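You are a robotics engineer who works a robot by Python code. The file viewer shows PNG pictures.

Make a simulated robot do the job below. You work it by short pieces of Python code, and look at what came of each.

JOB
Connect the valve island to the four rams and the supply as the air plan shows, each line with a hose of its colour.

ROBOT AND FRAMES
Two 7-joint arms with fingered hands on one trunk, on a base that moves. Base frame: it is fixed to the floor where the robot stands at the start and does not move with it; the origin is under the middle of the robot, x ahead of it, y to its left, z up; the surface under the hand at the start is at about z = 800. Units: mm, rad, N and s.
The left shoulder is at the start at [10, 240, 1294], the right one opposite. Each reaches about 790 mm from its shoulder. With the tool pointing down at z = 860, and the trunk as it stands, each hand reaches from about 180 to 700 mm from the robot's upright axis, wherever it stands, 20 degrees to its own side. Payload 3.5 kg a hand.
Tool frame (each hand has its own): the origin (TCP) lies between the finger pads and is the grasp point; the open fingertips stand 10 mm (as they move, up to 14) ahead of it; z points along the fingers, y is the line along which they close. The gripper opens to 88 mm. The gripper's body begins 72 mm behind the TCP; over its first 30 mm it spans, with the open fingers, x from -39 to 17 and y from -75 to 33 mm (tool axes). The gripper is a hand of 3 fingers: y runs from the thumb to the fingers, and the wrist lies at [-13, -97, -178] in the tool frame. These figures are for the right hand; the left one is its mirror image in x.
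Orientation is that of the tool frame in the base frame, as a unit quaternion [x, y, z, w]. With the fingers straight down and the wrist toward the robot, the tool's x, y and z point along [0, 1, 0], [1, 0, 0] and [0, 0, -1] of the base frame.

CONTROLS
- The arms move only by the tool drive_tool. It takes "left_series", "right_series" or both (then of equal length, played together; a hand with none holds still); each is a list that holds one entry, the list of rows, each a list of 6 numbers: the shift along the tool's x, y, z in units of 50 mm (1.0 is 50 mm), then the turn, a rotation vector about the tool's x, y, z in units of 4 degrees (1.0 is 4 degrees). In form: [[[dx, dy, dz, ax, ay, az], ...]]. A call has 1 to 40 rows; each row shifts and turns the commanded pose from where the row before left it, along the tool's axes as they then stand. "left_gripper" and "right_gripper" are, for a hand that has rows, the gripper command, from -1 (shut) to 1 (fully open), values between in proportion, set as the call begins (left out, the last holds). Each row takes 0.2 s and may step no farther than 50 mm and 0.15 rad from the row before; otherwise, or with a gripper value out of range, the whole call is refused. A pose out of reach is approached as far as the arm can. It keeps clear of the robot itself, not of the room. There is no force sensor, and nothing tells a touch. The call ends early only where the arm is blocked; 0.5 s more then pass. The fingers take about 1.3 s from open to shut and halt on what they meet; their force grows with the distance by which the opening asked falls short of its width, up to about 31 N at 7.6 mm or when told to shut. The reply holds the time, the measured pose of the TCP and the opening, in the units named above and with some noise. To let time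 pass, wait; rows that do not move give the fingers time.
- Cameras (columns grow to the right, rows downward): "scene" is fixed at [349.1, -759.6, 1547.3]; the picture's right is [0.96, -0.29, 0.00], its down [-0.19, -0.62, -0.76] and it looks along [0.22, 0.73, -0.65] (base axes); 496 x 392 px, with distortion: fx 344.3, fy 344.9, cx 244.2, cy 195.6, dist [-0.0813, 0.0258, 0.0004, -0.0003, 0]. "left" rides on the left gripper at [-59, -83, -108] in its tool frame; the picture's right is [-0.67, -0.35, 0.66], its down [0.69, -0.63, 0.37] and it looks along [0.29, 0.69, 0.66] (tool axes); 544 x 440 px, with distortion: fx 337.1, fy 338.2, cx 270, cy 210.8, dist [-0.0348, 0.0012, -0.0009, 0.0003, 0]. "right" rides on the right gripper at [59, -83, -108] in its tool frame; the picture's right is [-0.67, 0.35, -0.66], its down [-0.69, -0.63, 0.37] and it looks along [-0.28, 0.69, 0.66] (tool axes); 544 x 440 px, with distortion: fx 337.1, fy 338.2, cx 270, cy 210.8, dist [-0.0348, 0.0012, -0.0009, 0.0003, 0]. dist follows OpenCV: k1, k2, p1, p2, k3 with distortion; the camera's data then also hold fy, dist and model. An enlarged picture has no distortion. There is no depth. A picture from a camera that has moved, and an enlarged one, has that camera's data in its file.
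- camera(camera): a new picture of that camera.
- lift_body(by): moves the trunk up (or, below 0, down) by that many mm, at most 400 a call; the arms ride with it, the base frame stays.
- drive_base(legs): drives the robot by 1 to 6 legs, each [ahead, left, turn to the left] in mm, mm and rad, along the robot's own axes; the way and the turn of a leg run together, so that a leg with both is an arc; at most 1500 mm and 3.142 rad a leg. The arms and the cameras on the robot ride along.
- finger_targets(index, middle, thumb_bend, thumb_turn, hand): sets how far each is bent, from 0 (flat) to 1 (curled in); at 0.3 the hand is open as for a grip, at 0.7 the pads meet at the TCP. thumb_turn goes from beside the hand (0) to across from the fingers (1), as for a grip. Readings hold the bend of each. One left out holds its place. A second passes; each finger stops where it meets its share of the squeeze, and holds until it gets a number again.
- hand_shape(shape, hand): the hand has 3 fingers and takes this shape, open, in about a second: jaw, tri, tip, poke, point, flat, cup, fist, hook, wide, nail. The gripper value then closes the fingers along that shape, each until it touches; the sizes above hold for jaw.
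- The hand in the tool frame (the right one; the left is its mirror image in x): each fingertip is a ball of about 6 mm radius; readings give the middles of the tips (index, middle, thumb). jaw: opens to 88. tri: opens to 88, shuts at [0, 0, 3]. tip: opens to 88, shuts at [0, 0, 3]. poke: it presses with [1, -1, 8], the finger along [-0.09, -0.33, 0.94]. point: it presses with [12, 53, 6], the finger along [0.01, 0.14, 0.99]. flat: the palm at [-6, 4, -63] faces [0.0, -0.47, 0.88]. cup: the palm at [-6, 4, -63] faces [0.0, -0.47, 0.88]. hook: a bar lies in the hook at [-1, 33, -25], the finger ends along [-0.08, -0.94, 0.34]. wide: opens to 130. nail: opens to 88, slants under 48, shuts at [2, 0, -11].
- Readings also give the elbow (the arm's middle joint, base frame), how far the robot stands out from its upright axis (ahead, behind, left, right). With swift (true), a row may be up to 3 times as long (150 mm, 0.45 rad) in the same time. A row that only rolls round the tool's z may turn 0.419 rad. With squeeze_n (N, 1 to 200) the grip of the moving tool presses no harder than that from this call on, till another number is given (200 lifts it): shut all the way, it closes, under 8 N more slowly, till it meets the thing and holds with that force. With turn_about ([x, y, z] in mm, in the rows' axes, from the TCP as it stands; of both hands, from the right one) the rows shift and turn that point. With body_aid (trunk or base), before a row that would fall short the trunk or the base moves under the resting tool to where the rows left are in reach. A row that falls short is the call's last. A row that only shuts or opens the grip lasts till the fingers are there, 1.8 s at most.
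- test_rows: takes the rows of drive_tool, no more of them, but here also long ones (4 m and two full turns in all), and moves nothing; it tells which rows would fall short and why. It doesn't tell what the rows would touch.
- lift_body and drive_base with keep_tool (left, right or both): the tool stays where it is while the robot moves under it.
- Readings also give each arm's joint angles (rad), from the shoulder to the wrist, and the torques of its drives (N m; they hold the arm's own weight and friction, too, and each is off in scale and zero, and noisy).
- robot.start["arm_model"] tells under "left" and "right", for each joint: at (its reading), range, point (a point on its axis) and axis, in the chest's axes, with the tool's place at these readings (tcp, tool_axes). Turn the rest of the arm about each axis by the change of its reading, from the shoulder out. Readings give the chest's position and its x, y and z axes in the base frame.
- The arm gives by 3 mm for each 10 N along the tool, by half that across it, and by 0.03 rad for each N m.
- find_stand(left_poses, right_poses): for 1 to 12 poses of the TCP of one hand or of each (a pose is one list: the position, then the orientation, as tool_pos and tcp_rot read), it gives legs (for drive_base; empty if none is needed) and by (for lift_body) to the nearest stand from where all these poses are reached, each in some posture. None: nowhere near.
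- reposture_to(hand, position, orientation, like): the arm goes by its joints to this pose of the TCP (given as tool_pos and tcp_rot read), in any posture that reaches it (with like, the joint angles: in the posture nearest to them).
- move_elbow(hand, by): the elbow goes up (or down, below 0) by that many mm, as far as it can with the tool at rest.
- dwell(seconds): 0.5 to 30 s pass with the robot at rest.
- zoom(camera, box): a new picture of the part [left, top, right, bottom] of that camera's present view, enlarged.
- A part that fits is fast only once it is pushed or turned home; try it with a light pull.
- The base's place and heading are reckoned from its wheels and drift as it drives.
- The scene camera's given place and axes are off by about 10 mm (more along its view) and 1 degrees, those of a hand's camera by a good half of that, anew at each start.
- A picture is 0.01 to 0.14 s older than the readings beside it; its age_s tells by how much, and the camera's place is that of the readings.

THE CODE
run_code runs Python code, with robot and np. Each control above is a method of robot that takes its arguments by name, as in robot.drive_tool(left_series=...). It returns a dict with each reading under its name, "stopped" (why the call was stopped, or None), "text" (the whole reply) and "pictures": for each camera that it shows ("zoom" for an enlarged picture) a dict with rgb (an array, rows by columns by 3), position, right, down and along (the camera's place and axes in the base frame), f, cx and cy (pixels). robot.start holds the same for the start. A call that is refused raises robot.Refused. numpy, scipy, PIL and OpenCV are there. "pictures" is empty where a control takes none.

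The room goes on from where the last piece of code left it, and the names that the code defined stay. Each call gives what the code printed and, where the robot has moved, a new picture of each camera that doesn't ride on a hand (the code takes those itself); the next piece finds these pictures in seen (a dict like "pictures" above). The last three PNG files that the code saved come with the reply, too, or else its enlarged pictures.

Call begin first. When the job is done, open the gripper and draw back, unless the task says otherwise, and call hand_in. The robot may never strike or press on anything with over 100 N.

Request:
begin()

```text
The code runs in /workdir/runs/start0.
clock: 0.0
left_tool_pos: [301.0, 459.6, 1104.6]
left_tcp_rot: [0.708, 0.706, -0.001, 0.0]
left_grip_width: 87.3
left_shape: jaw
left_bend: [0.3, 0.3, 0.3, 0.97]
left_fingertips: [[-5.2, 49.0, 1.6], [9.5, 50.0, 2.9], [-0.1, -49.3, 1.1]]
left_joint angles: [-0.342, 0.969, 0.688, 2.269, 1.705, -1.778, 0.735]
left_joint torques: [2.62, 9.16, 4.06, 1.78, 0.11, 0.15, 0.05]
left_elbow: [-46.8, 494.4, 1143.9]
right_tool_pos: [378.3, -215.3, 1074.9]
right_tcp_rot: [0.708, 0.706, -0.001, 0.0]
right_grip_width: 87.7
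right_shape: jaw
right_bend: [0.3, 0.3, 0.3, 0.97]
right_fingertips: [[4.9, 48.6, 1.7], [-9.5, 49.9, 3.3], [0.4, -49.9, 0.8]]
right_joint angles: [0.311, -0.157, 0.122, 2.419, 1.007, -2.721, 1.005]
right_joint torques: [7.31, -0.69, -0.64, 2.95, 0.07, 0.17, -0.02]
right_elbow: [127.1, -192.8, 1012.8]
trunk travel left (down, up): [-367.0, 88.0]
robot x, y, heading: [1.6, 0.7, 0.0]
stands out: [443.0, 230.0, 567.0, 304.0]
chest position: [-23.1, 1.0, 1292.2]
chest axes: [[0.9997, 0.0, -0.0225], [0.0, 1.0, -0.0013], [0.0225, 0.0013, 0.9997]]
at 0 s; pictures: scene
```

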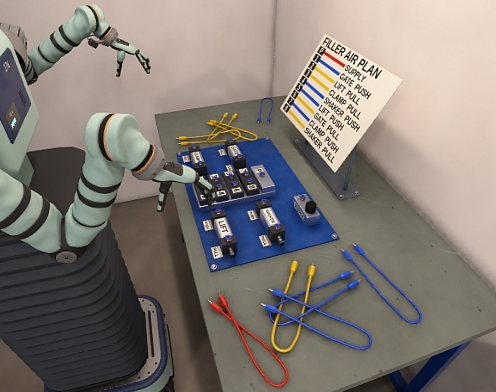

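```python
from PIL import Image
import cv2, json
def save(p,name):
    Image.fromarray(p['rgb']).save(name)
r=robot.zoom(camera='scene',box=[270,25,410,180]); save(r['pictures']['zoom'],'a.png')
print({k:v for k,v in r['pictures']['zoom'].items() if k!='rgb'}, r['pictures']['zoom']['rgb'].shape)
r=robot.zoom(camera='scene',box=[165,130,345,280]); save(r['pictures']['zoom'],'b.png')
r=robot.camera(camera='right'); pr=r['pictures']['right']
r=robot.camera(camera='left'); pl=r['pictures']['left']
Image.fromarray(np.hstack([pl['rgb'],pr['rgb']])).save('c.png')
print({k:v for k,v in pr.items() if k!='rgb'})
print(r['text'])
print(robot.start.keys())
print(robot.start['arm_model'])
```

```text
{'position': array([ 349.1, -759.6, 1547.3]), 'right': array([ 0.9585, -0.2852,  0.    ]), 'down': array([-0.1857, -0.6239, -0.7592]), 'along': array([ 0.2165,  0.7276, -0.6509]), 'f': 829.4, 'cx': 9.6, 'cy': 425.4, 'age_s': 0.041} (388, 496, 3)
{'position': array([ 295.6, -156.9, 1182.6]), 'right': array([ 0.348 , -0.6704,  0.6554]), 'down': array([-0.6312, -0.6844, -0.365 ]), 'along': array([ 0.6932, -0.2866, -0.6613]), 'f': 337.1, 'cx': 270.0, 'cy': 210.8, 'fy': 338.2, 'dist': array([-0.0348,  0.0012, -0.0009,  0.0003,  0.    ]), 'model': 'radial', 'age_s': 0.049}
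taken
dict_keys(['stopped', 'text', 'clock', 'left_tool_pos', 'left_tcp_rot', 'left_grip_width', 'left_shape', 'left_bend', 'left_fingertips', 'left_joint angles', 'left_joint torques', 'left_elbow', 'right_tool_pos', 'right_tcp_rot', 'right_grip_width', 'right_shape', 'right_bend', 'right_fingertips', 'right_joint angles', 'right_joint torques', 'right_elbow', 'trunk travel left (down, up)', 'robot x, y, heading', 'stands out', 'chest position', 'chest axes', 'pictures', 'arm_model'])
{'left': {'at': [-0.34278, 0.96796, 0.68853, 2.26928, 1.70554, -1.77762, 0.73409], 'range': [[-1.15192, 2.96706], [-0.40143, 2.56563], [-2.56563, 2.56563], [0.03491, 2.51327], [-2.86234, 2.86234], [-2.86234, 2.86234], [-3.00197, 3.00197]], 'point': [[39.2, 171.3, 1.4], [32.5, 238.4, 2.6], [8.6, 311.6, -44.6], [-22.1, 495.4, -147.4], [63.7, 504.9, -105.6], [224.6, 469.5, -2.4], [258.7, 469.5, -45.6]], 'axis': [[0.0002, -0.955, -0.2968], [0.942, 0.0998, -0.3204], [0.2636, -0.8109, 0.5225], [0.4381, -0.3819, -0.8138], [-0.8276, 0.1819, -0.531], [-0.766, -0.6421, 0.0319], [-0.6198, -0.0006, 0.7848]], 'slides': [False, False, False, False, False, False, False], 'tcp': [325.5, 457.0, -178.0], 'tool_axes': [[0.0011, 1.0, 0.0017], [0.9997, -0.0011, 0.0227], [0.0227, 0.0017, -0.9997]]}, 'right': {'at': [0.31067, -0.15656, 0.12287, 2.41972, 1.00688, -2.72149, 1.00444], 'range': [[-1.15192, 2.96706], [-0.40143, 2.56563], [-2.56563, 2.56563], [0.03491, 2.51327], [-2.86234, 2.86234], [-2.86234, 2.86234], [-3.00197, 3.00197]], 'point': [[39.2, -174.7, 0.9], [45.3, -241.8, 1.8], [70.1, -226.5, -83.7], [155.8, -191.6, -275.3], [221.1, -202.5, -205.9], [304.5, -231.3, -32.7], [338.6, -231.2, -75.8]], 'axis': [[-0.0002, -0.9557, 0.2943], [-0.9519, -0.09, -0.2928], [0.275, 0.1698, -0.9463], [0.0172, -0.985,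 -0.1718], [0.4289, -0.1479, 0.8912], [0.8835, -0.4647, 0.0589], [0.6192, 0.0012, -0.7853]], 'slides': [False, False, False, False, False, False, False], 'tcp': [405.3, -218.3, -208.3], 'tool_axes': [[0.0001, 1.0, 0.0016], [0.9998, -0.0001, 0.0219], [0.0219, 0.0016, -0.9998]]}}
at 0 s; pictures: a.png, b.png, c.png
```

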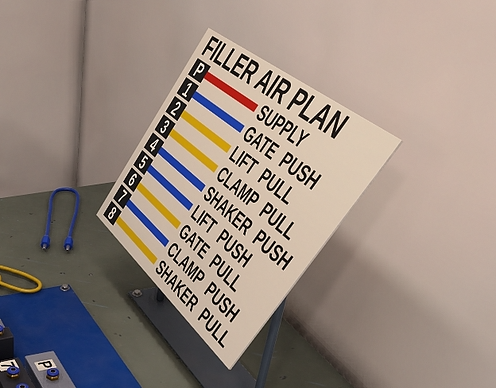

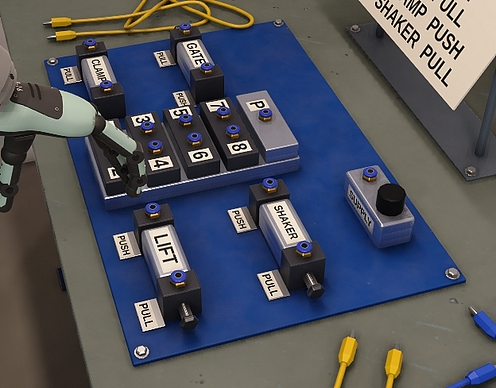

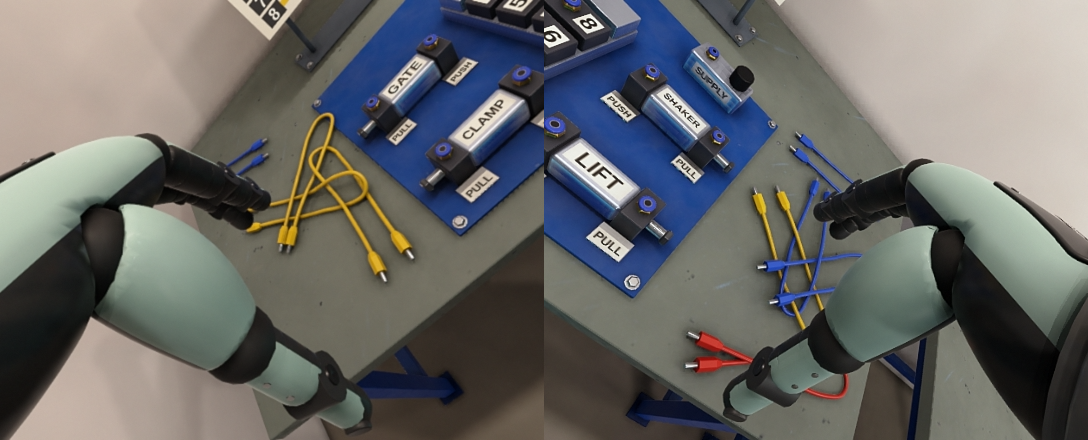

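```python
r=robot.zoom(camera='scene',box=[195,235,435,392]); save(r['pictures']['zoom'],'a.png')
r=robot.zoom(camera='scene',box=[165,90,285,185]); save(r['pictures']['zoom'],'b.png')
r=robot.zoom(camera='right',box=[130,310,230,390]); save(r['pictures']['zoom'],'c.png')
```

```text
at 0 s; pictures: a.png, b.png, c.png
```

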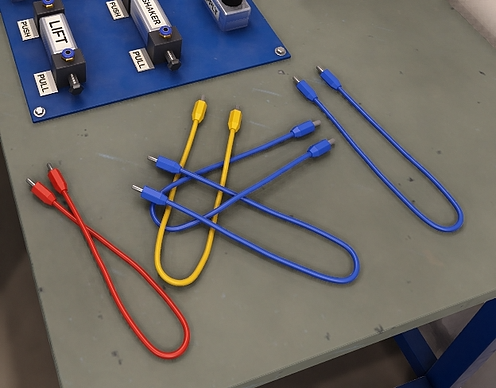

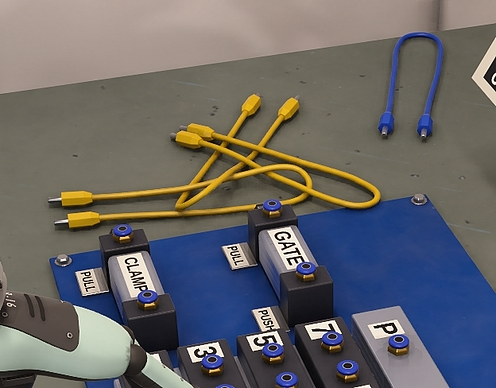

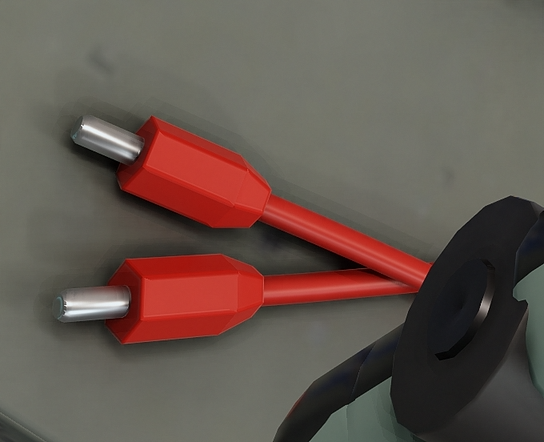

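```python
import time
from scipy.spatial.transform import Rotation as Rot
from scipy.optimize import least_squares
np.set_printoptions(precision=3,suppress=True,linewidth=150)
def camR(p):
    R=np.array([p['right'],p['down'],p['along']],float).T
    U,S,Vt=np.linalg.svd(R); return U@Vt
def Kof(p):
    return np.array([[p['f'],0,p['cx']],[0,p.get('fy',p['f']),p['cy']],[0,0,1.]]), np.array(p.get('dist',np.zeros(5)),float)
def ncoord(p,uv):
    K,D=Kof(p); uv=np.array(uv,float).reshape(-1,1,2)
    return cv2.undistortPointsIter(uv,K,D,None,None,(3,50,1e-9)).reshape(-1,2)
def ray(p,uv):
    n=ncoord(p,uv)[0]; d=camR(p)@np.array([n[0],n[1],1.]); return np.array(p['position'],float), d/np.linalg.norm(d)
def onz(p,uv,z):
    o,d=ray(p,uv); return o+d*(z-o[2])/d[2]
def proj(p,X):
    K,D=Kof(p); Xc=(np.array(X,float).reshape(-1,3)-np.array(p['position']))@camR(p)
    return cv2.projectPoints(Xc,np.zeros(3),np.zeros(3),K,D)[0].reshape(-1,2)
def tri(rays):
    A=np.zeros((3,3));b=np.zeros(3)
    for o,d in rays:
        M=np.eye(3)-np.outer(d,d);A+=M;b+=M@o
    X=np.linalg.solve(A,b)
    return X,[np.linalg.norm(np.cross(X-o,d)) for o,d in rays]
ps=robot.start['pictures']['scene']
print({k:v for k,v in ps.items() if k!='rgb'})
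for n,uv,z in [('bl',(214,266),803),('br',(334,236),803),('tl',(180,153),803),('tr',(268,139),803),('red',(215,303),807),('y',(294,266),807),('b',(358,250),807),('bfar',(264,120),807),('yl',(182,139),807),('tablecorner',(155,114),800),('planfoot',(345,192),800)]:
    print(n,onz(ps,uv,z))
# triangulate lift pull port
zb=robot.zoom(camera='scene',box=[165,130,345,280])['pictures']['zoom']
for n,a,b in [('liftpull',(179,277),(648-544,203)),('liftpush',(152,209),(555-544,123)),('shpush',(269,184),(652-544,72)),('shpull',(304,247),(718-544,135)),('supply',(370,173),(712-544,52)),('screw',(141,352),(633-544,283))]:
    print(n,tri([ray(zb,a),ray(pr,b)]))
```

```text
{'position': array([ 349.1, -759.6, 1547.3]), 'right': array([ 0.959, -0.285,  0.   ]), 'down': array([-0.186, -0.624, -0.759]), 'along': array([ 0.216,  0.728, -0.651]), 'f': 344.3, 'cx': 244.2, 'cy': 195.6, 'fy': 344.9, 'dist': array([-0.081,  0.026,  0.   , -0.   ,  0.   ]), 'model': 'radial', 'age_s': 0.041}
bl [ 435.944 -182.833  803.   ]
br [ 797.739 -177.369  803.   ]
tl [429.453 387.96  803.   ]
tr [792.73  387.341 803.   ]
red [ 412.64  -296.542  807.   ]
y [ 640.738 -247.301  807.   ]
b [ 835.514 -248.541  807.   ]
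bfar [827.705 538.844 807.   ]
yl [452.111 482.831 807.   ]
tablecorner [365.226 754.708 800.   ]
planfoot [931.554  -3.945 800.   ]
liftpull (array([ 486.559, -133.49 ,  842.739]), [np.float64(4.8458552156637005), np.float64(4.845855215663567)])
liftpush (array([484.198, -21.691, 843.017]), [np.float64(3.9932972679454637), np.float64(3.9932972679453536)])
shpush (array([629.356, -17.693, 838.485]), [np.float64(6.139917129094911), np.float64(6.139917129094758)])
shpull (array([ 632.453, -127.781,  838.639]), [np.float64(5.424276627906869), np.float64(5.4242766279069885)])
supply (array([758.097, -27.642, 830.999]), [np.float64(7.098356440557725), np.float64(7.098356440557748)])
screw (array([ 430.678, -180.649,  794.348]), [np.float64(4.931294961540748), np.float64(4.9312949615406945)])
at 0 s; pictures: 009_zoom.png
```

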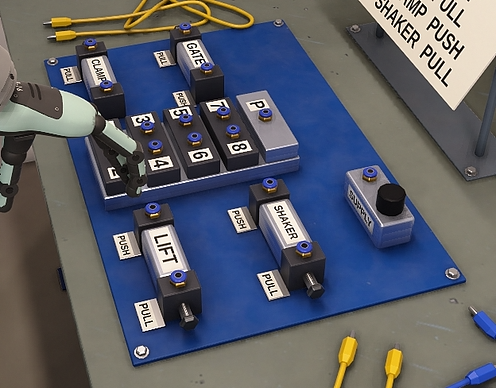

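```python
R0=np.array([[0,1,0],[1,0,0],[0,0,-1.]])
ST={'last':robot.start}
def upd(r):
    if 'left_tool_pos' in r: ST['last']=r
    return r
def pose(h,r=None):
    r=r or ST['last']; return np.array(r[h+'_tool_pos'],float), Rot.from_quat(r[h+'_tcp_rot']).as_matrix()
def Rz(d): return Rot.from_euler('z',d,degrees=True).as_matrix()
def Rx(d): return Rot.from_euler('x',d,degrees=True).as_matrix()
def Ry(d): return Rot.from_euler('y',d,degrees=True).as_matrix()
def mkrows(p,R,p1,R1,step=40,ang=0.12,nmin=1):
    rv=Rot.from_matrix(R.T@R1).as_rotvec()
    n=int(max(nmin,np.ceil(np.linalg.norm(p1-p)/step),np.ceil(np.linalg.norm(rv)/ang)))
    rows=[];Rc=R.copy();dR=Rot.from_rotvec(rv/n).as_matrix()
    for i in range(n):
        d=Rc.T@(p1-p)/n
        rows.append([float(x) for x in list(d/50)+list(np.degrees(rv/n)/4)]);Rc=Rc@dR
    return rows
def pathrows(h,wps,step=40,ang=0.12):
    p,R=pose(h);rows=[]
    for p1,R1 in wps:
        p1=np.array(p1,float); R1=R if R1 is None else R1
        rows+=mkrows(p,R,p1,R1,step,ang);p,R=p1,R1
    return rows
def test(h,wps):
    rows=pathrows(h,wps,step=150,ang=0.4)
    r=robot.test_rows(**{h+'_series':[rows]}); return r['text']
def drive(h,rows,grip=None,**kw):
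    r=None
    for i in range(0,len(rows),40):
        a={h+'_series':[rows[i:i+40]]}
        if grip is not None: a[h+'_gripper']=float(grip)
        r=upd(robot.drive_tool(**a,**kw))
        if r['stopped']: print('STOPPED',r['stopped']); break
    return r
def go(h,p1,R1=None,grip=None,step=40,ang=0.12,**kw):
    return drive(h,pathrows(h,[(p1,R1)],step,ang),grip,**kw)
def err(h,p1,R1):
    p,R=pose(h); return (p-p1).round(1), np.degrees(Rot.from_matrix(R@R1.T).as_rotvec()).round(2)
r=robot.camera(camera='right'); print([k for k in r.keys()])
Rt=Rz(20)@R0
print(test('right',[((420,-20,1060),Rt)]))
r=go('right',(420,-20,1060),Rt); print(r['text']); print(r['pictures'].keys())
print(err('right',np.array((420,-20,1060)),Rt))
p1=robot.camera(camera='right')['pictures']['right']; save(p1,'a.png')
```

```text
['stopped', 'text', 'taken', 'pictures']
every row is in reach
right fingertips at the last pose, as now bent (base frame): [[463.0, 0.0, 1059.0], [469.0, -12.0, 1058.0], [372.0, -38.0, 1060.0]]
clock: 2.4
left_tool_pos: [301.3, 459.9, 1104.3]
left_tcp_rot: [0.708, 0.706, -0.002, 0.0]
left_grip_width: 87.3
left_shape: jaw
left_bend: [0.3, 0.3, 0.3, 0.97]
left_fingertips: [[-5.2, 49.0, 1.6], [9.5, 50.0, 2.9], [-0.1, -49.3, 1.1]]
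left_joint angles: [-0.342, 0.965, 0.686, 2.269, 1.703, -1.777, 0.733]
left_joint torques: [2.51, 9.84, 4.01, 1.91, 0.09, 0.15, 0.08]
left_elbow: [-46.1, 495.0, 1145.9]
right_tool_pos: [419.0, -22.6, 1059.9]
right_tcp_rot: [0.573, 0.819, 0.002, 0.0]
right_grip_width: 87.8
right_shape: jaw
right_bend: [0.3, 0.3, 0.3, 0.97]
right_fingertips: [[4.9, 48.6, 1.7], [-9.5, 49.9, 3.3], [0.4, -49.9, 0.8]]
right_joint angles: [0.62, 0.204, -0.571, 2.059, 1.061, -2.246, 1.361]
right_joint torques: [10.89, -0.72, 3.23, 3.04, -0.14, 0.05, 0.0]
right_elbow: [217.2, -262.9, 1062.6]
right joints allow a turn about the tool's z of: [0.698, -2.793]
trunk travel left (down, up): [-367.0, 88.0]
robot x, y, heading: [1.6, 0.7, 0.0]
stands out: [485.0, 230.0, 567.0, 333.0]
chest position: [-23.0, 0.9, 1292.9]
chest axes: [[0.9997, 0.0, -0.0224], [0.0, 1.0, -0.0015], [0.0224, 0.0015, 0.9997]]
dict_keys([])
(array([-1. , -2.6, -0.1]), array([ 0.19, -0.13,  0.04]))
at 2 s; pictures: scene, a.png
```

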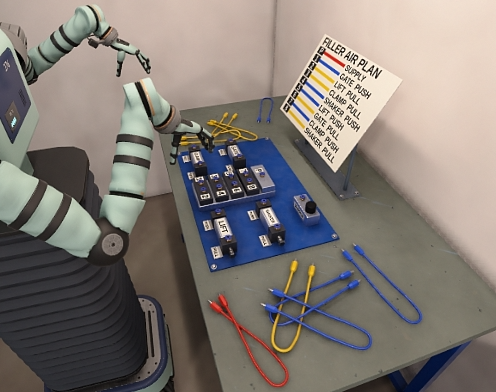

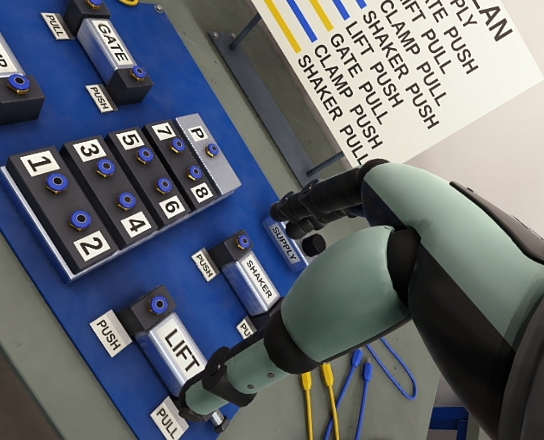

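```python
z1=robot.zoom(camera='right',box=[25,160,125,241])['pictures']['zoom']; save(z1,'a.png')
print({k:v for k,v in z1.items() if k!='rgb'},z1['rgb'].shape)
z2=robot.zoom(camera='scene',box=[270,25,410,180])['pictures']['zoom']
src=np.float32([[208,28],[403,139],[231,369],[97,215]]);dst=np.float32([[0,0],[600,0],[600,600],[0,600]])
Image.fromarray(cv2.warpPerspective(z2['rgb'],cv2.getPerspectiveTransform(src,dst),(600,600),flags=cv2.INTER_CUBIC)).save('b.png')
z3=robot.zoom(camera='scene',box=[150,100,240,175])['pictures']['zoom']; save(z3,'c.png')
```

```text
{'position': array([ 320.4,    3.7, 1167.2]), 'right': array([ 0.554, -0.513,  0.656]), 'down': array([-0.356, -0.858, -0.37 ]), 'along': array([ 0.753, -0.028, -0.658]), 'f': 1764.1, 'cx': 1308.1, 'cy': 274.5, 'age_s': 0.028} (442, 544, 3)
at 2 s; pictures: a.png, b.png, c.png
```

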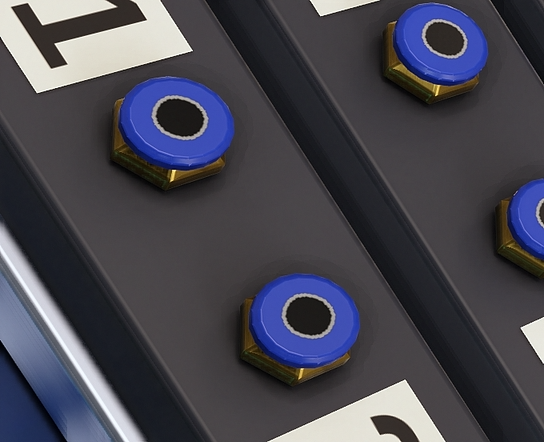

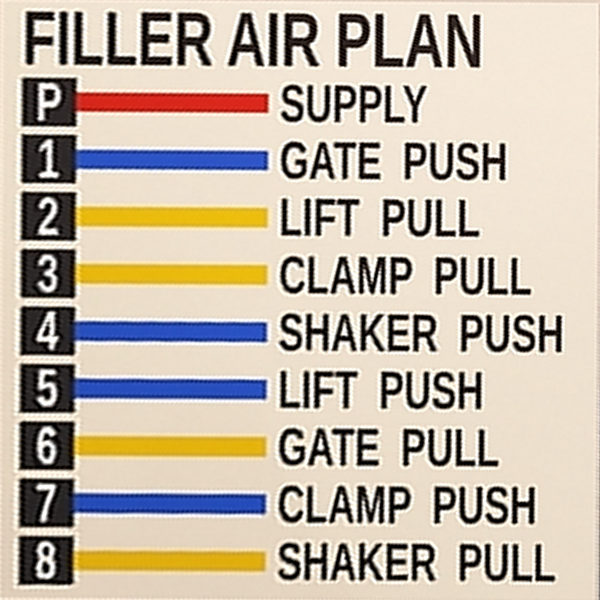

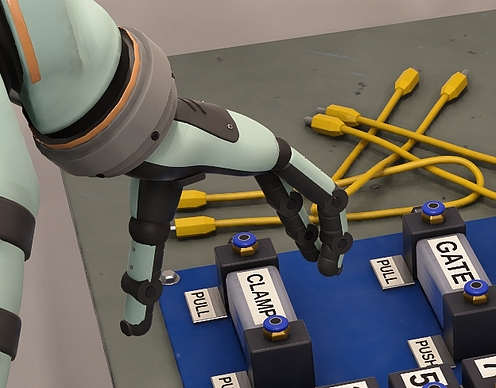

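```python
def gv(w): return -1+2*w/88.
def zoomat(cam,X,half,pic=None):
    pic=pic or robot.camera(camera=cam)['pictures'][cam]
    H,W=pic['rgb'].shape[:2]
    u,v=proj(pic,X)[0]; hh=half*H/W
    u=min(max(u,half),W-half); v=min(max(v,hh),H-hh)
    return robot.zoom(camera=cam,box=[int(round(u-half)),int(round(v-hh)),int(round(u+half)),int(round(v+hh))])['pictures']['zoom']
Rt=Rx(-35)@R0
print(test('right',[((420,-200,1080),Rt)]))
Rt=Rx(35)@R0
print(test('right',[((420,-200,1080),Rt)]))
r=go('right',(420,-200,1080),Rt,grip=gv(16)); print(r['right_fingertips'],r['right_grip_width'],r['right_bend'],r['right_joint angles'])
p,R=pose('right')
z=zoomat('scene',p+R@np.array([0,-10,-50]),55); save(z,'a.png')
p1=robot.camera(camera='right')['pictures']['right']; save(p1,'b.png')
for i in range(4):
    q=robot.camera(camera='right')['pictures']['right']; print(q['position'],q['along'],R.T@(q['position']-p))
```

```text
every row is in reach
right fingertips at the last pose, as now bent (base frame): [[470.0, -195.0, 1077.0], [471.0, -208.0, 1084.0], [371.0, -199.0, 1080.0]]
every row is in reach
right fingertips at the last pose, as now bent (base frame): [[470.0, -193.0, 1082.0], [471.0, -204.0, 1073.0], [371.0, -198.0, 1080.0]]
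[[5.1, 13.0, 3.2], [-9.0, 14.4, 4.0], [-0.4, -14.0, 2.9]] 15.1 [0.63, 0.64, 0.64, 1.0] [0.232, 0.442, 0.103, 2.19, 1.445, -1.857, 1.216]
[ 339.3 -214.2 1203.3] [ 0.694  0.148 -0.705] [  58.136  -82.875 -108.456]
[ 339.3 -214.2 1203.3] [ 0.694  0.148 -0.705] [  58.136  -82.875 -108.456]
[ 339.3 -214.2 1203.3] [ 0.694  0.148 -0.705] [  58.136  -82.875 -108.456]
[ 339.3 -214.2 1203.3] [ 0.694  0.148 -0.705] [  58.136  -82.875 -108.456]
at 4 s; pictures: scene, a.png, b.png
```

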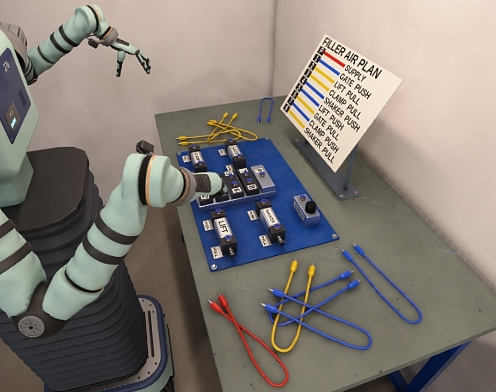

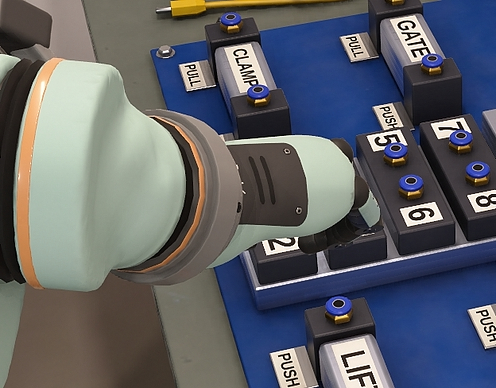

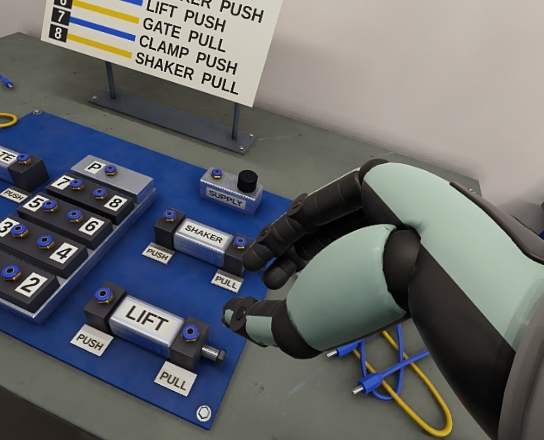

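```python
Rt=Rx(-42)@R0
r=go('right',(400,-330,1100),Rt); print(r['right_fingertips'],r['right_grip_width'],r['right_bend'],r['right_joint angles'])
p,R=pose('right')
z=zoomat('scene',p+R@np.array([0,-10,-40]),50)
def overlay_tool(z,p,R,pts):
    im=z['rgb'].copy()
    for q in pts:
        u,v=proj(z,p+R@np.array(q,float))[0]; cv2.circle(im,(int(u),int(v)),3,(255,0,0),-1)
    return im
Image.fromarray(overlay_tool(z,p,R,r['right_fingertips']+[[0,0,0],[0,0,-50],[0,50,0],[0,-50,0]])).save('a.png')
print(R.T@(z['position']-p))
r=upd(robot.hand_shape(shape='tri',hand='right')); r=drive('right',[[0]*6]*6,grip=gv(16)); print(r['right_fingertips'],r['right_grip_width'],r['right_bend'])
z=zoomat('scene',p+R@np.array([0,-10,-40]),50); save(z,'b.png')
r=upd(robot.hand_shape(shape='nail',hand='right')); r=drive('right',[[0]*6]*6,grip=gv(16)); print(r['right_fingertips'],r['right_grip_width'],r['right_bend'])
z=zoomat('scene',p+R@np.array([0,-10,-40]),50); save(z,'c.png')
r=upd(robot.hand_shape(shape='tip',hand='right')); r=drive('right',[[0]*6]*6,grip=gv(16)); print(r['right_fingertips'],r['right_grip_width'],r['right_bend'])
r=upd(robot.hand_shape(shape='jaw',hand='right'))
```

```text
[[5.2, 14.9, 3.5], [-9.2, 14.1, 4.3], [0.3, -14.8, 2.8]] 13.9 [0.63, 0.62, 0.64, 1.0] [0.646, 1.066, -0.691, 2.356, 1.456, -2.7, 1.789]
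[-619.693  -51.497  -42.736]
[[6.6, 13.8, 3.9], [-8.2, 12.7, 2.4], [0.5, -14.8, 3.8]] 15.0 [0.62, 0.63, 0.63, 1.0]
[[2.2, 13.9, -10.8], [-6.8, -3.1, -39.7], [2.2, -13.9, -10.5]] 15.5 [0.72, 0.93, 0.5, 1.0]
[[-0.4, 14.2, 3.5], [-6.8, -3.1, -38.6], [0.3, -15.4, 3.0]] 15.3 [0.62, 0.93, 0.63, 1.0]
at 19 s; pictures: scene, a.png, b.png, c.png
```

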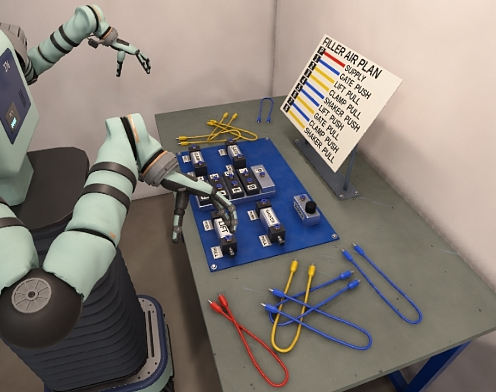

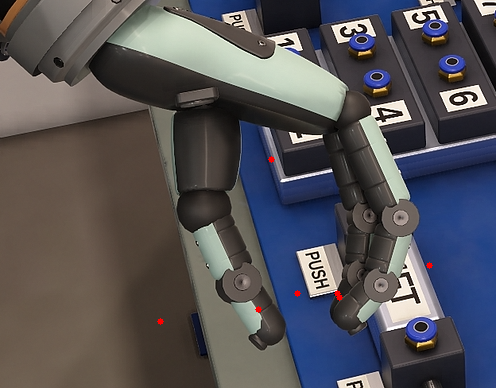

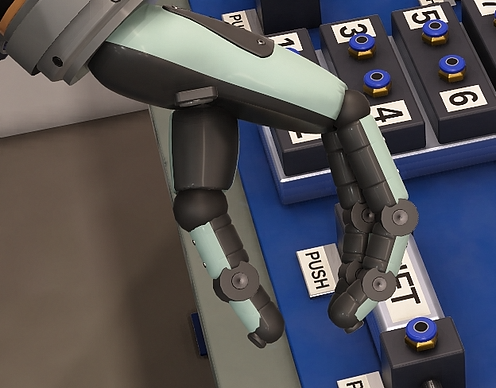

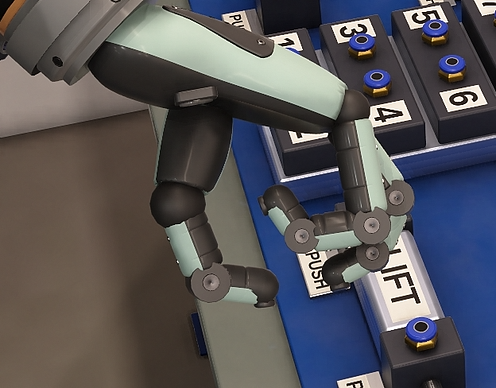

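```python
AM=robot.start['arm_model']
def chest(r=None):
    r=r or ST['last']; A=np.array(r['chest axes'],float).T; U,S,Vt=np.linalg.svd(A); return np.array(r['chest position'],float),U@Vt
def rod(a,t):
    K=np.array([[0,-a[2],a[1]],[a[2],0,-a[0]],[-a[1],a[0],0]]); return np.eye(3)+np.sin(t)*K+(1-np.cos(t))*K@K
AMn={h:dict(at=np.array(m['at']),rng=np.array(m['range']),pt=np.array(m['point']),ax=np.array(m['axis'])/np.linalg.norm(m['axis'],axis=1)[:,None],tcp=np.array(m['tcp']),T=Rot.from_matrix(np.array(m['tool_axes']).T).as_matrix()) for h,m in AM.items()}
def fk(h,q,ch=None):
    m=AMn[h]; c,C=ch or chest(); R=C.copy(); t=c.copy(); pts=[];axs=[]
    for i in range(7):
        pts.append(R@m['pt'][i]+t); axs.append(R@m['ax'][i])
        Ri=rod(m['ax'][i],q[i]-m['at'][i]); t=t+R@(m['pt'][i]-Ri@m['pt'][i]); R=R@Ri
    return R@m['tcp']+t,R@m['T'],np.array(pts),np.array(axs)
def ik(h,p,R,q0,ch=None,margin=0.08,it=80,center=0.0):
    m=AMn[h]; lo=m['rng'][:,0]+margin; hi=m['rng'][:,1]-margin; q=np.clip(np.array(q0,float),lo,hi); ch=ch or chest()
    for k in range(it):
        pp,RR,pts,axs=fk(h,q,ch)
        e=np.r_[(p-pp)/200,Rot.from_matrix(R@RR.T).as_rotvec()]
        if np.linalg.norm(e)<1e-3: return q,True
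        J=np.vstack([np.cross(axs,pp-pts).T/200,axs.T])
        e=e*min(1,0.4/np.linalg.norm(e)); w=np.ones(7)
        for _ in range(3):
            Jw=J*w; dq=w*(Jw.T@np.linalg.solve(Jw@Jw.T+1e-3*np.eye(6),e))
            bad=((q+dq<lo)&(q<=lo+1e-6))|((q+dq>hi)&(q>=hi-1e-6))
            if not bad.any(): break
            w[bad]=0
        q=np.clip(q+dq,lo,hi)
    return q,False
def joints(h): return np.array(ST['last'][h+'_joint angles'])
for h in ['left','right']:
    a=fk(h,joints(h)); print(err(h,a[0],a[1]),a[2][3],ST['last'][h+'_elbow'])
Rt=Rz(25)@R0
r=go('right',(400,20,1070),Rt,grip=gv(16)); print(r['right_joint angles'])
p1=robot.camera(camera='right')['pictures']['right']; Image.fromarray(p1['rgb']).resize((1088,880),Image.BICUBIC).save('a.png')
```

```text
(array([ 2.6,  0.2, -0.4]), array([-0.22,  0.05, -0.11])) [ -48.296  496.546 1144.022] [-47.1, 496.9, 1142.3]
(array([1.8, 1.7, 0.5]), array([-0.08,  0.03, -0.05])) [ 182.077 -476.625 1186.453] [183.4, -475.4, 1185.3]
[0.941, 0.429, -0.916, 2.07, 1.236, -2.033, 1.651]
at 22 s; pictures: scene, a.png
```

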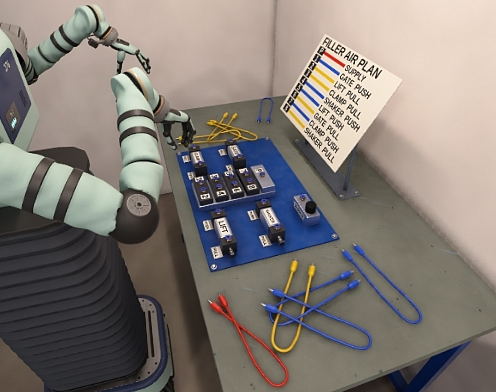

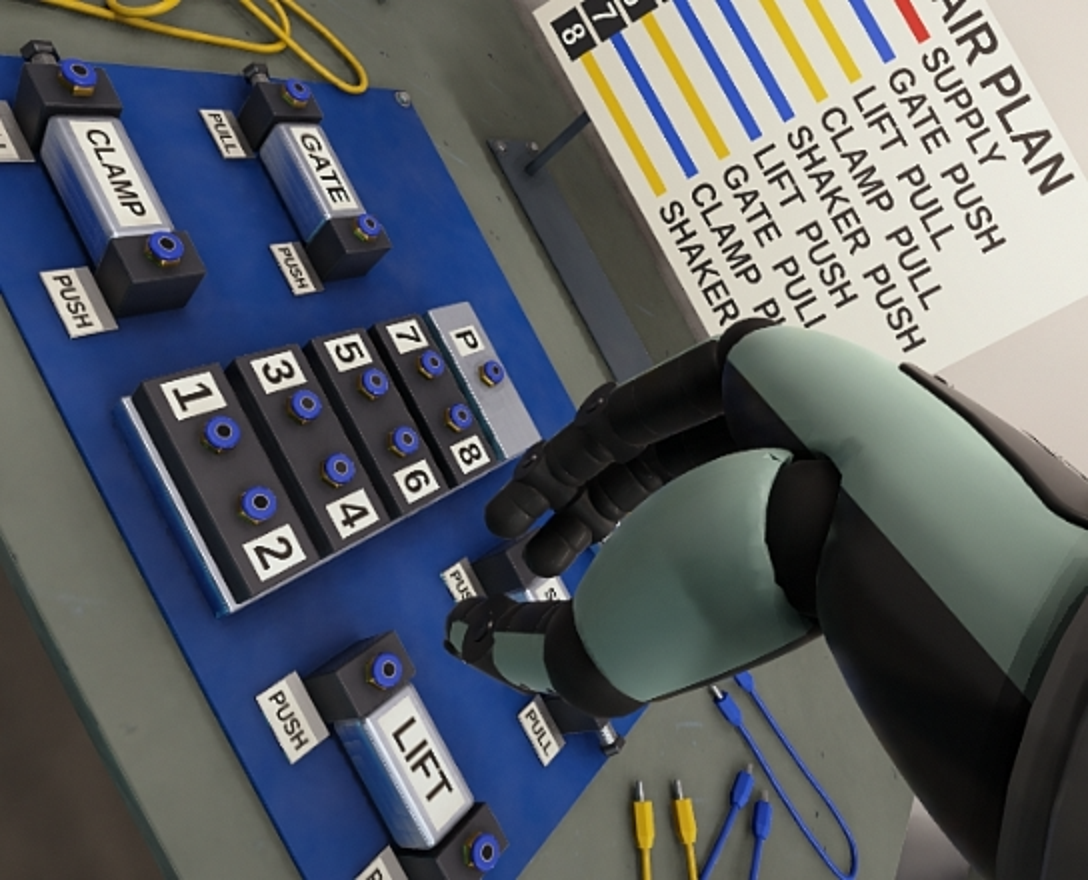

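```python
PORT={}
for n,uv in dict(p1=(222,432),p2=(258,502),p3=(305,404),p4=(339,467),p5=(374,381),p6=(405,438),p7=(432,362),p8=(460,415),P=(492,372),clamp_pull=(79,74),clamp_push=(165,246),gate_pull=(298,91),gate_push=(369,225),lift_push=(386,668),lift_pull=(483,851)).items():
    PORT[n]=onz(p1,np.array(uv)/2-0.25,843); print(n,PORT[n])
PORT['shaker_push']=np.array([629,-17,843.]);PORT['shaker_pull']=np.array([632,-127,843.]);PORT['supply']=np.array([757,-25,838.])
def rectify(p,c,half,res,e1=(1,0,0),e2=(0,-1,0)):
    n=int(2*half/res); g=(np.arange(n)-(n-1)/2)*res
    A,B=np.meshgrid(g,g); X=np.array(c,float)+A[...,None]*np.array(e1,float)+B[...,None]*np.array(e2,float)
    uv=proj(p,X.reshape(-1,3)).reshape(n,n,2).astype(np.float32)
    return cv2.remap(p['rgb'],uv[...,0],uv[...,1],cv2.INTER_LINEAR),X
def ring_template(res):
    n=int(20/res)|1; g=(np.arange(n)-(n-1)/2)*res; rr=np.hypot(*np.meshgrid(g,g))
    return rr
def find_port(z,c,search=10,res=0.2,dbg=None):
    im,X=rectify(z,c,search+11,res); f=im.astype(np.float32)
    blue=(f[...,2]-0.5*(f[...,0]+f[...,1]))/(f.sum(2)/3+20)
    blue=np.clip(blue,0,0.7).astype(np.float32)
    rr=ring_template(res); T=np.clip((rr-5.0)/0.6+0.5,0,1).astype(np.float32); M=(rr<8.3).astype(np.float32)
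    T0=(T-(T*M).sum()/M.sum())*M
    num=cv2.matchTemplate(blue,T0,cv2.TM_CCORR); s1=cv2.matchTemplate(blue,M,cv2.TM_CCORR); s2=cv2.matchTemplate(blue*blue,M,cv2.TM_CCORR)
    ncc=num/np.sqrt(np.maximum(s2-s1**2/M.sum(),1e-3*M.sum())*(T0**2).sum())
    j,i=np.unravel_index(ncc.argmax(),ncc.shape); sc=float(ncc[j,i]); o=(T.shape[0]-1)//2
    cj,ci=j+o,i+o
    sub=blue[j:j+T.shape[0],i:i+T.shape[1]]
    ringv=np.median(sub[(rr>6.3)&(rr<8.3)]); inv=np.median(sub[rr<3])
    w=np.clip((ringv*0.75+inv*0.25-sub)/(0.5*(ringv-inv)+1e-6),0,1)*(rr<7.2)
    if w.sum()<1: return None,0,0
    Xs=X[j:j+T.shape[0],i:i+T.shape[1]]
    P=(Xs*w[...,None]).sum((0,1))/w.sum(); rad=np.sqrt(w.sum()/np.pi)*res
    if dbg is not None:
        im=im.copy(); cv2.circle(im,(ci,cj),int(rad/res),(255,0,0),1); cv2.putText(im,'%.2f %.1f'%(sc,rad),(2,14),0,0.5,(255,255,0),1); dbg.append(im)
    return P,sc,rad
def tile(ims,cols=6,size=None):
    if size: ims=[cv2.resize(i,size,interpolation=cv2.INTER_AREA) for i in ims]
    h=max(i.shape[0] for i in ims);w=max(i.shape[1] for i in ims)
    rows=(len(ims)+cols-1)//cols; out=np.zeros((rows*h,min(cols,len(ims))*w,3),np.uint8)
    for k,i in enumerate(ims): out[k//cols*h:k//cols*h+i.shape[0],k%cols*w:k%cols*w+i.shape[1]]=i
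    return out
def sv(im,name='a.png'): Image.fromarray(im).save(name)
def inview(pic,X,m=15):
    if (np.array(X)-pic['position'])@pic['along']<30: return False
    Xc=(np.array(X)-pic['position'])@camR(pic)
    if np.hypot(*Xc[:2])/Xc[2]>1.3: return False
    u,v=proj(pic,X)[0];H,W=pic['rgb'].shape[:2]; return m<u<W-m and m<v<H-m
OBS=[]
def survey(cam,search=10,names=None):
    pic=robot.camera(camera=cam)['pictures'][cam]; dbg=[]; k=len(VIEWS); VIEWS.append(dict(cam=cam,pic=pic,last=ST['last']))
    got=[]
    for n,c in PORT.items():
        if names and n not in names: continue
        if not inview(pic,c): continue
        z=zoomat(cam,c,46,pic)
        P,sc,rad=find_port(z,c,search,dbg=dbg)
        if sc>0.85 and 4.3<rad<6.3:
            d=camR(z).T@(P-z['position']); OBS.append(dict(v=k,cam=cam,n=n,xy=d[:2]/d[2],P=P,sc=sc,rad=rad)); got.append(n)
    return dbg,got
VIEWS=[]
t=time.time(); dbg,got=survey('right'); print(got,time.time()-t); sv(tile(dbg))
```

```text
p1 [452.852 118.607 843.   ]
p2 [453.63   78.517 843.   ]
p3 [502.991 119.959 843.   ]
p4 [504.476  79.705 843.   ]
p5 [553.37  121.197 843.   ]
p6 [554.901  81.171 843.   ]
p7 [603.806 122.253 843.   ]
p8 [604.603  81.907 843.   ]
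P [651.765 102.498 843.   ]
clamp_pull [466.892 333.303 843.   ]
clamp_push [469.088 225.104 843.   ]
gate_pull [606.617 334.651 843.   ]
gate_push [609.283 227.314 843.   ]
lift_push [475.477 -28.056 843.   ]
lift_pull [ 477.161 -136.864  843.   ]
[] 9.966478109359741
at 22 s; pictures: a.png
```

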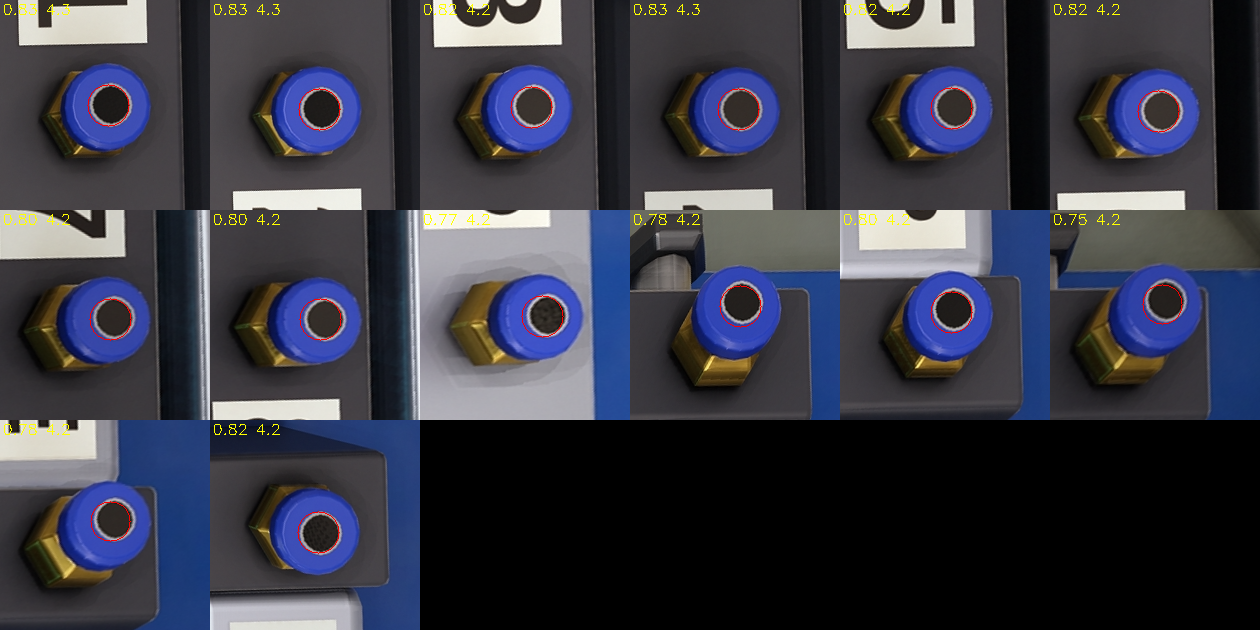

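```python
def find_port(z,c,search=10,res=0.2,dbg=None):
    im,X=rectify(z,c,search+9,res); f=im.astype(np.float32)
    blue=(f[...,2]-0.5*(f[...,0]+f[...,1]))/(f.sum(2)/3+20)
    blue=np.clip(blue,0,0.7).astype(np.float32)
    n=int(14.5/res)|1; g=(np.arange(n)-(n-1)/2)*res; rr=np.hypot(*np.meshgrid(g,g))
    T=np.clip((rr-4.2)/0.6+0.5,0,1).astype(np.float32); M=(rr<6.8).astype(np.float32)
    T0=((T-(T*M).sum()/M.sum())*M).astype(np.float32)
    num=cv2.matchTemplate(blue,T0,cv2.TM_CCORR); s1=cv2.matchTemplate(blue,M,cv2.TM_CCORR); s2=cv2.matchTemplate(blue*blue,M,cv2.TM_CCORR)
    ncc=num/np.sqrt(np.maximum(s2-s1**2/M.sum(),1e-3*M.sum())*(T0**2).sum())
    j,i=np.unravel_index(ncc.argmax(),ncc.shape); sc=float(ncc[j,i]); o=(n-1)//2
    cj,ci=j+o,i+o
    sub=blue[j:j+n,i:i+n]
    ringv=np.median(sub[(rr>5.2)&(rr<6.8)]); inv=np.median(sub[rr<3])
    w=np.clip((ringv*0.75+inv*0.25-sub)/(0.5*(ringv-inv)+1e-6),0,1)*(rr<5.8)
    if w.sum()<1: return None,0,0
    Xs=X[j:j+n,i:i+n]
    P=(Xs*w[...,None]).sum((0,1))/w.sum(); rad=np.sqrt(w.sum()/np.pi)*res
    if dbg is not None:
        im=im.copy(); cv2.circle(im,(ci,cj),int(rad/res),(255,0,0),1); cv2.putText(im,'%.2f %.1f'%(sc,rad),(2,14),0,0.5,(255,255,0),1); dbg.append(im)
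    return P,sc,rad
def survey(cam,search=10,names=None):
    pic=robot.camera(camera=cam)['pictures'][cam]; dbg=[]; k=len(VIEWS); VIEWS.append(dict(cam=cam,pic=pic,last=ST['last']))
    got=[]
    for n,c in PORT.items():
        if names and n not in names: continue
        if not inview(pic,c): continue
        z=zoomat(cam,c,46,pic)
        P,sc,rad=find_port(z,c,search,dbg=dbg)
        if sc>0.9 and 3.7<rad<4.8:
            d=camR(z).T@(P-z['position']); OBS.append(dict(v=k,cam=cam,n=n,xy=d[:2]/d[2],P=P,sc=sc,rad=rad)); got.append(n)
    return dbg,got
VIEWS=[];OBS=[]
dbg,got=survey('right'); print(got)
cands=[((480,-20,990),Rz(40)@R0),((520,20,980),Rz(70)@R0@Rx(0)),((470,60,980),Rz(20)@R0@Rx(25)),((480,-60,960),Rz(45)@R0@Ry(35)),((480,-60,960),Rz(45)@R0@Ry(-35)),((560,-120,980),Rz(30)@R0@Rx(15)),((500,0,1000),Rz(-20)@R0@Ry(-20))]
for p,R in cands:
    q,ok=ik('right',np.array(p,float),R,joints('right')); print(p,ok,q,R[:,2],test('right',[(p,R)]).split('\n')[0])
sv(tile(dbg,8,(120,120)))
```

```text
['p1', 'p2', 'p3', 'p4', 'p5', 'p6', 'p7', 'p8', 'P', 'clamp_pull', 'clamp_push', 'gate_pull', 'gate_push', 'lift_push']
(480, -20, 990) True [ 0.844  0.514 -0.882  1.713  1.107 -1.387  0.828] [ 0.  0. -1.] every row is in reach
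(520, 20, 980) True [ 1.049  0.4   -0.967  1.239  1.591 -1.151 -0.068] [ 0.  0. -1.] every row is in reach
(470, 60, 980) True [ 1.122  0.11  -0.928  1.144  1.394 -1.848  1.296] [-0.397 -0.145 -0.906] every row is in reach
(480, -60, 960) True [ 0.783  0.596 -0.796  1.311  1.956 -1.144  0.153] [-0.406  0.406 -0.819] every row is in reach
(480, -60, 960) True [ 0.889  0.551 -1.218  1.83   0.613 -1.56   0.966] [ 0.406 -0.406 -0.819] every row is in reach
(560, -120, 980) True [ 0.986  0.508 -0.789  1.233  1.38  -1.534  0.643] [-0.224 -0.129 -0.966] every row is in reach
(500, 0, 1000) True [ 1.141  0.065 -1.043  1.188  1.233 -2.426  2.223] [-0.117 -0.321 -0.94 ] every row is in reach
at 22 s; pictures: scene, a.png
```

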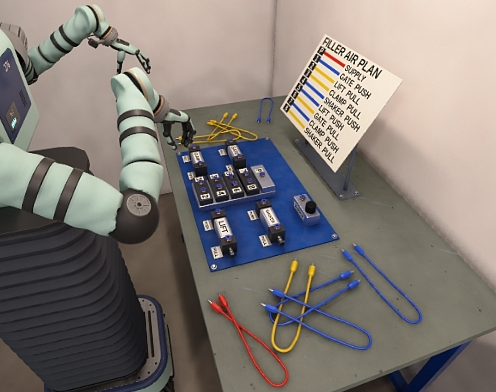

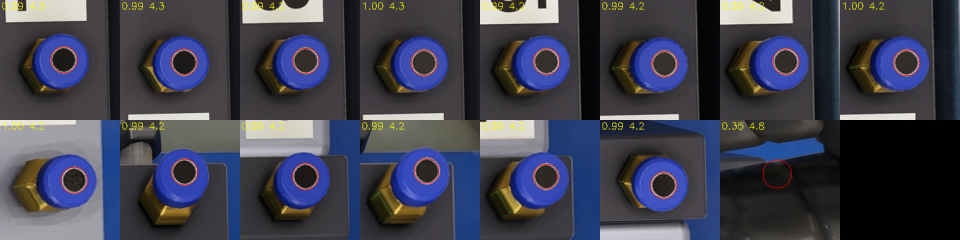

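```python
ims=[]
for p,R in cands:
    r=go('right',p,R); upd(robot.dwell(seconds=0.5))
    dbg,got=survey('right',search=14); print(err('right',np.array(p),R),joints('right'),got)
    ims.append(VIEWS[-1]['pic']['rgb'])
sv(tile(ims,4,(326,264)))
```

```text
(array([3.7, 0. , 1.3]), array([-0.25, -0.26, -0.41])) [ 0.846  0.517 -0.878  1.71   1.103 -1.389  0.831] ['p1', 'p2', 'p3', 'p4', 'p5', 'p6', 'p7', 'p8', 'P', 'clamp_push', 'gate_push', 'lift_push', 'shaker_pull']
(array([-0.3, -0.2, -0.2]), array([ 0.6 ,  0.13, -0.04])) [ 0.995  0.375 -0.874  1.251  1.552 -1.215 -0.073] ['p1', 'p2', 'p3', 'p4', 'p5', 'p6', 'p8', 'clamp_pull', 'clamp_push', 'gate_pull', 'gate_push', 'lift_push', 'shaker_push']
(array([-0.3,  0.3,  0. ]), array([-0.4 , -0.09,  0.37])) [ 1.211  0.176 -1.093  1.157  1.501 -1.73   1.312] ['p1', 'p2', 'p3', 'p4', 'p5', 'p6', 'p7', 'p8', 'P', 'clamp_push', 'gate_push', 'lift_push', 'shaker_pull']
(array([-1.3, -0.1, -1. ]), array([-0.31,  0.03, -0.15])) [ 0.721  0.534 -0.66   1.311  1.874 -1.258  0.194] ['p1', 'p2', 'p3', 'p4', 'p5', 'p6', 'p7', 'p8', 'P', 'clamp_pull', 'clamp_push', 'gate_pull', 'gate_push', 'lift_push']
(array([0.8, 0.2, 1.7]), array([ 0.16, -0.01, -0.46])) [ 0.719  0.473 -1.018  1.827  0.538 -1.588  0.773] ['lift_push', 'lift_pull', 'shaker_push', 'shaker_pull']
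(array([ 0.9,  1. , -1.6]), array([ 0.03, -0.25,  0.52])) [ 0.937  0.459 -0.679  1.232  1.321 -1.599  0.611] ['p6', 'p8', 'P', 'lift_pull', 'shaker_push', 'shaker_pull', 'supply']
(array([ 0.6, -1.3,  0.8]), array([-0.2 ,  0.37, -0.15])) [ 1.009 -0.023 -0.822  1.189  0.976 -2.48   2.075] ['p8', 'lift_push', 'lift_pull', 'shaker_push', 'shaker_pull']
at 39 s; pictures: scene, a.png
```

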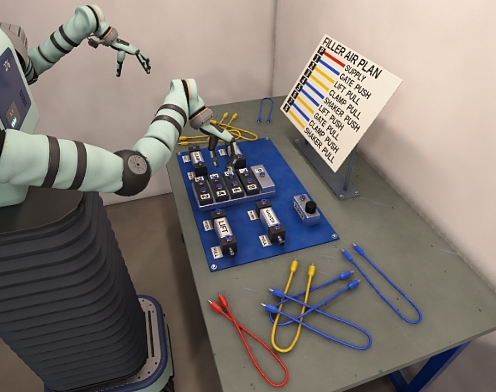

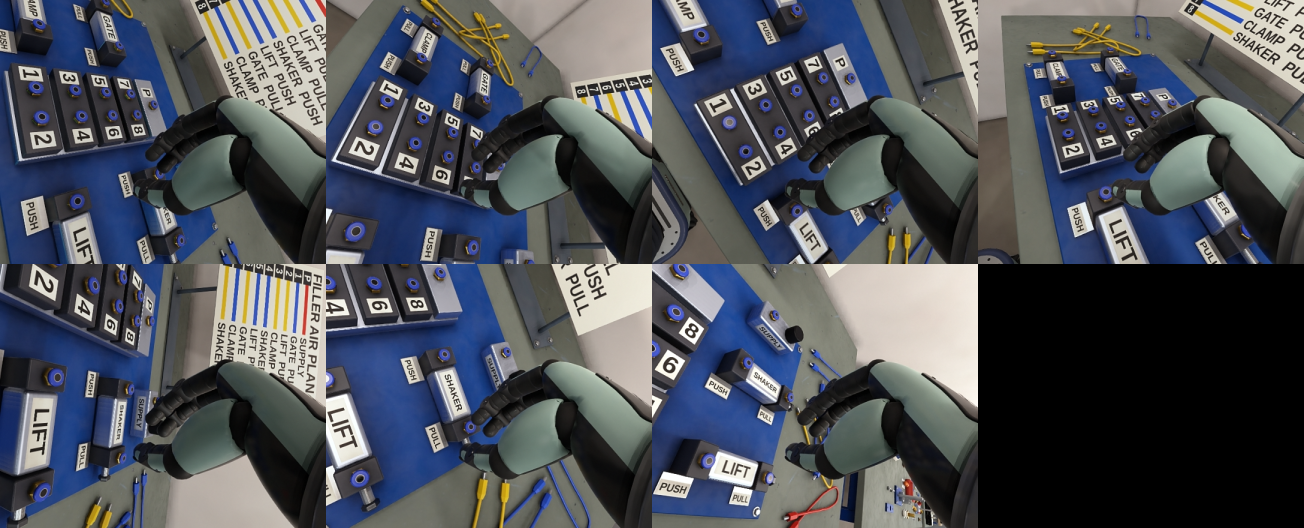

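```python
CAL={'right':np.zeros(6),'left':np.zeros(6),'scene':np.zeros(6)}
def corr(pos,R,c): return pos+R@c[:3], R@Rot.from_rotvec(c[3:]*1e-3).as_matrix()
def bundle(sp=0.4,sr=2.0,so=0.4e-3,verbose=True):
    names=sorted({o['n'] for o in OBS}); cams=sorted({o['cam'] for o in OBS}); nv=len(VIEWS)
    x0=np.r_[np.concatenate([CAL[c] for c in cams]),np.concatenate([PORT[n] for n in names]),np.zeros(6*nv)]
    VP=[(np.array(v['pic']['position']),camR(v['pic'])) for v in VIEWS]
    ni=np.array([names.index(o['n']) for o in OBS]); vi=np.array([o['v'] for o in OBS]); xy=np.array([o['xy'] for o in OBS])
    def unpack(x):
        k=6*len(cams); return x[:k].reshape(-1,6),x[k:k+3*len(names)].reshape(-1,3),x[k+3*len(names):].reshape(-1,6)
    def res(x):
        C,P,V=unpack(x); ps=[];Rs=[]
        for j,v in enumerate(VIEWS):
            a,b=corr(*VP[j],C[cams.index(v['cam'])]+V[j]) if v['cam'] in cams else VP[j]; ps.append(a);Rs.append(b)
        ps=np.array(ps)[vi];Rs=np.array(Rs)[vi]
        d=np.einsum('nij,ni->nj',Rs,P[ni]-ps)
        return np.r_[((d[:,:2]/d[:,2:]-xy)/so).ravel(),(V/np.array([sp]*3+[sr]*3)).ravel(),(C/np.array([10]*3+[20]*3)).ravel()]
    s=least_squares(res,x0,loss='soft_l1',f_scale=2); C,P,V=unpack(s.x); rr=res(s.x)[:2*len(OBS)].reshape(-1,2)*so*1e3
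    if verbose:
        print('rms mrad',np.sqrt((rr**2).mean()),[(OBS[i]['v'],OBS[i]['n'],rr[i].round(1)) for i in np.where(np.abs(rr).max(1)>1.5)[0]])
        print(dict(zip(cams,C)));print(V)
        cov=np.linalg.inv(s.jac.T@s.jac); print('sd',np.sqrt(np.diag(cov))[:6*len(cams)+3])
        for n,p in zip(names,P): print(n,p.round(1),sum(o['n']==n for o in OBS))
    return dict(zip(cams,C)),dict(zip(names,P))
C,P=bundle()
```

```text
rms mrad 0.07722814757376191 []
{'right': array([ 4.631, -4.801, -5.756, 13.965,  5.901, -6.719])}
[[ 0.342 -0.07  -0.024 -0.277  1.268  0.071]
 [-0.604  0.005 -0.404 -1.127 -0.421 -0.388]
 [ 0.557 -0.02   0.147  0.319  0.686  0.177]
 [-0.235  0.264  0.724 -1.289 -0.496 -0.616]
 [ 0.049  0.089 -0.653  0.724 -0.124 -0.498]
 [ 0.106 -0.241  0.518  0.833  0.657  1.391]
 [-0.202  0.078 -0.004  0.275 -1.074 -0.182]
 [-0.014 -0.11  -0.241  0.608 -0.405  0.043]]
sd [0.566 0.476 0.663 1.763 1.615 1.864 0.74  0.602 0.799]
P [653.6 107.3 862.1] 5
clamp_pull [466.5 334.8 860.1] 3
clamp_push [470.1 227.1 860. ] 5
gate_pull [606.1 339.5 860.2] 3
gate_push [609.6 231.6 860.1] 5
lift_pull [ 482.  -132.2  860. ] 3
lift_push [478.3 -24.4 860.2] 7
p1 [453.6 120.6 862. ] 5
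p2 [454.9  80.6 862.1] 5
p3 [503.5 122.2 862.1] 5
p4 [504.8  82.3 862.1] 5
p5 [553.3 123.9 862.2] 5
p6 [554.6  84.  862.2] 6
p7 [603.2 125.6 862.1] 4
p8 [604.5  85.6 862.2] 7
shaker_pull [ 621.6 -127.4  860.1] 5
shaker_push [618.  -19.7 860.2] 4
supply [2236.3  330.4 -664.5] 1
at 39 s; pictures: none, as the robot has not moved
```

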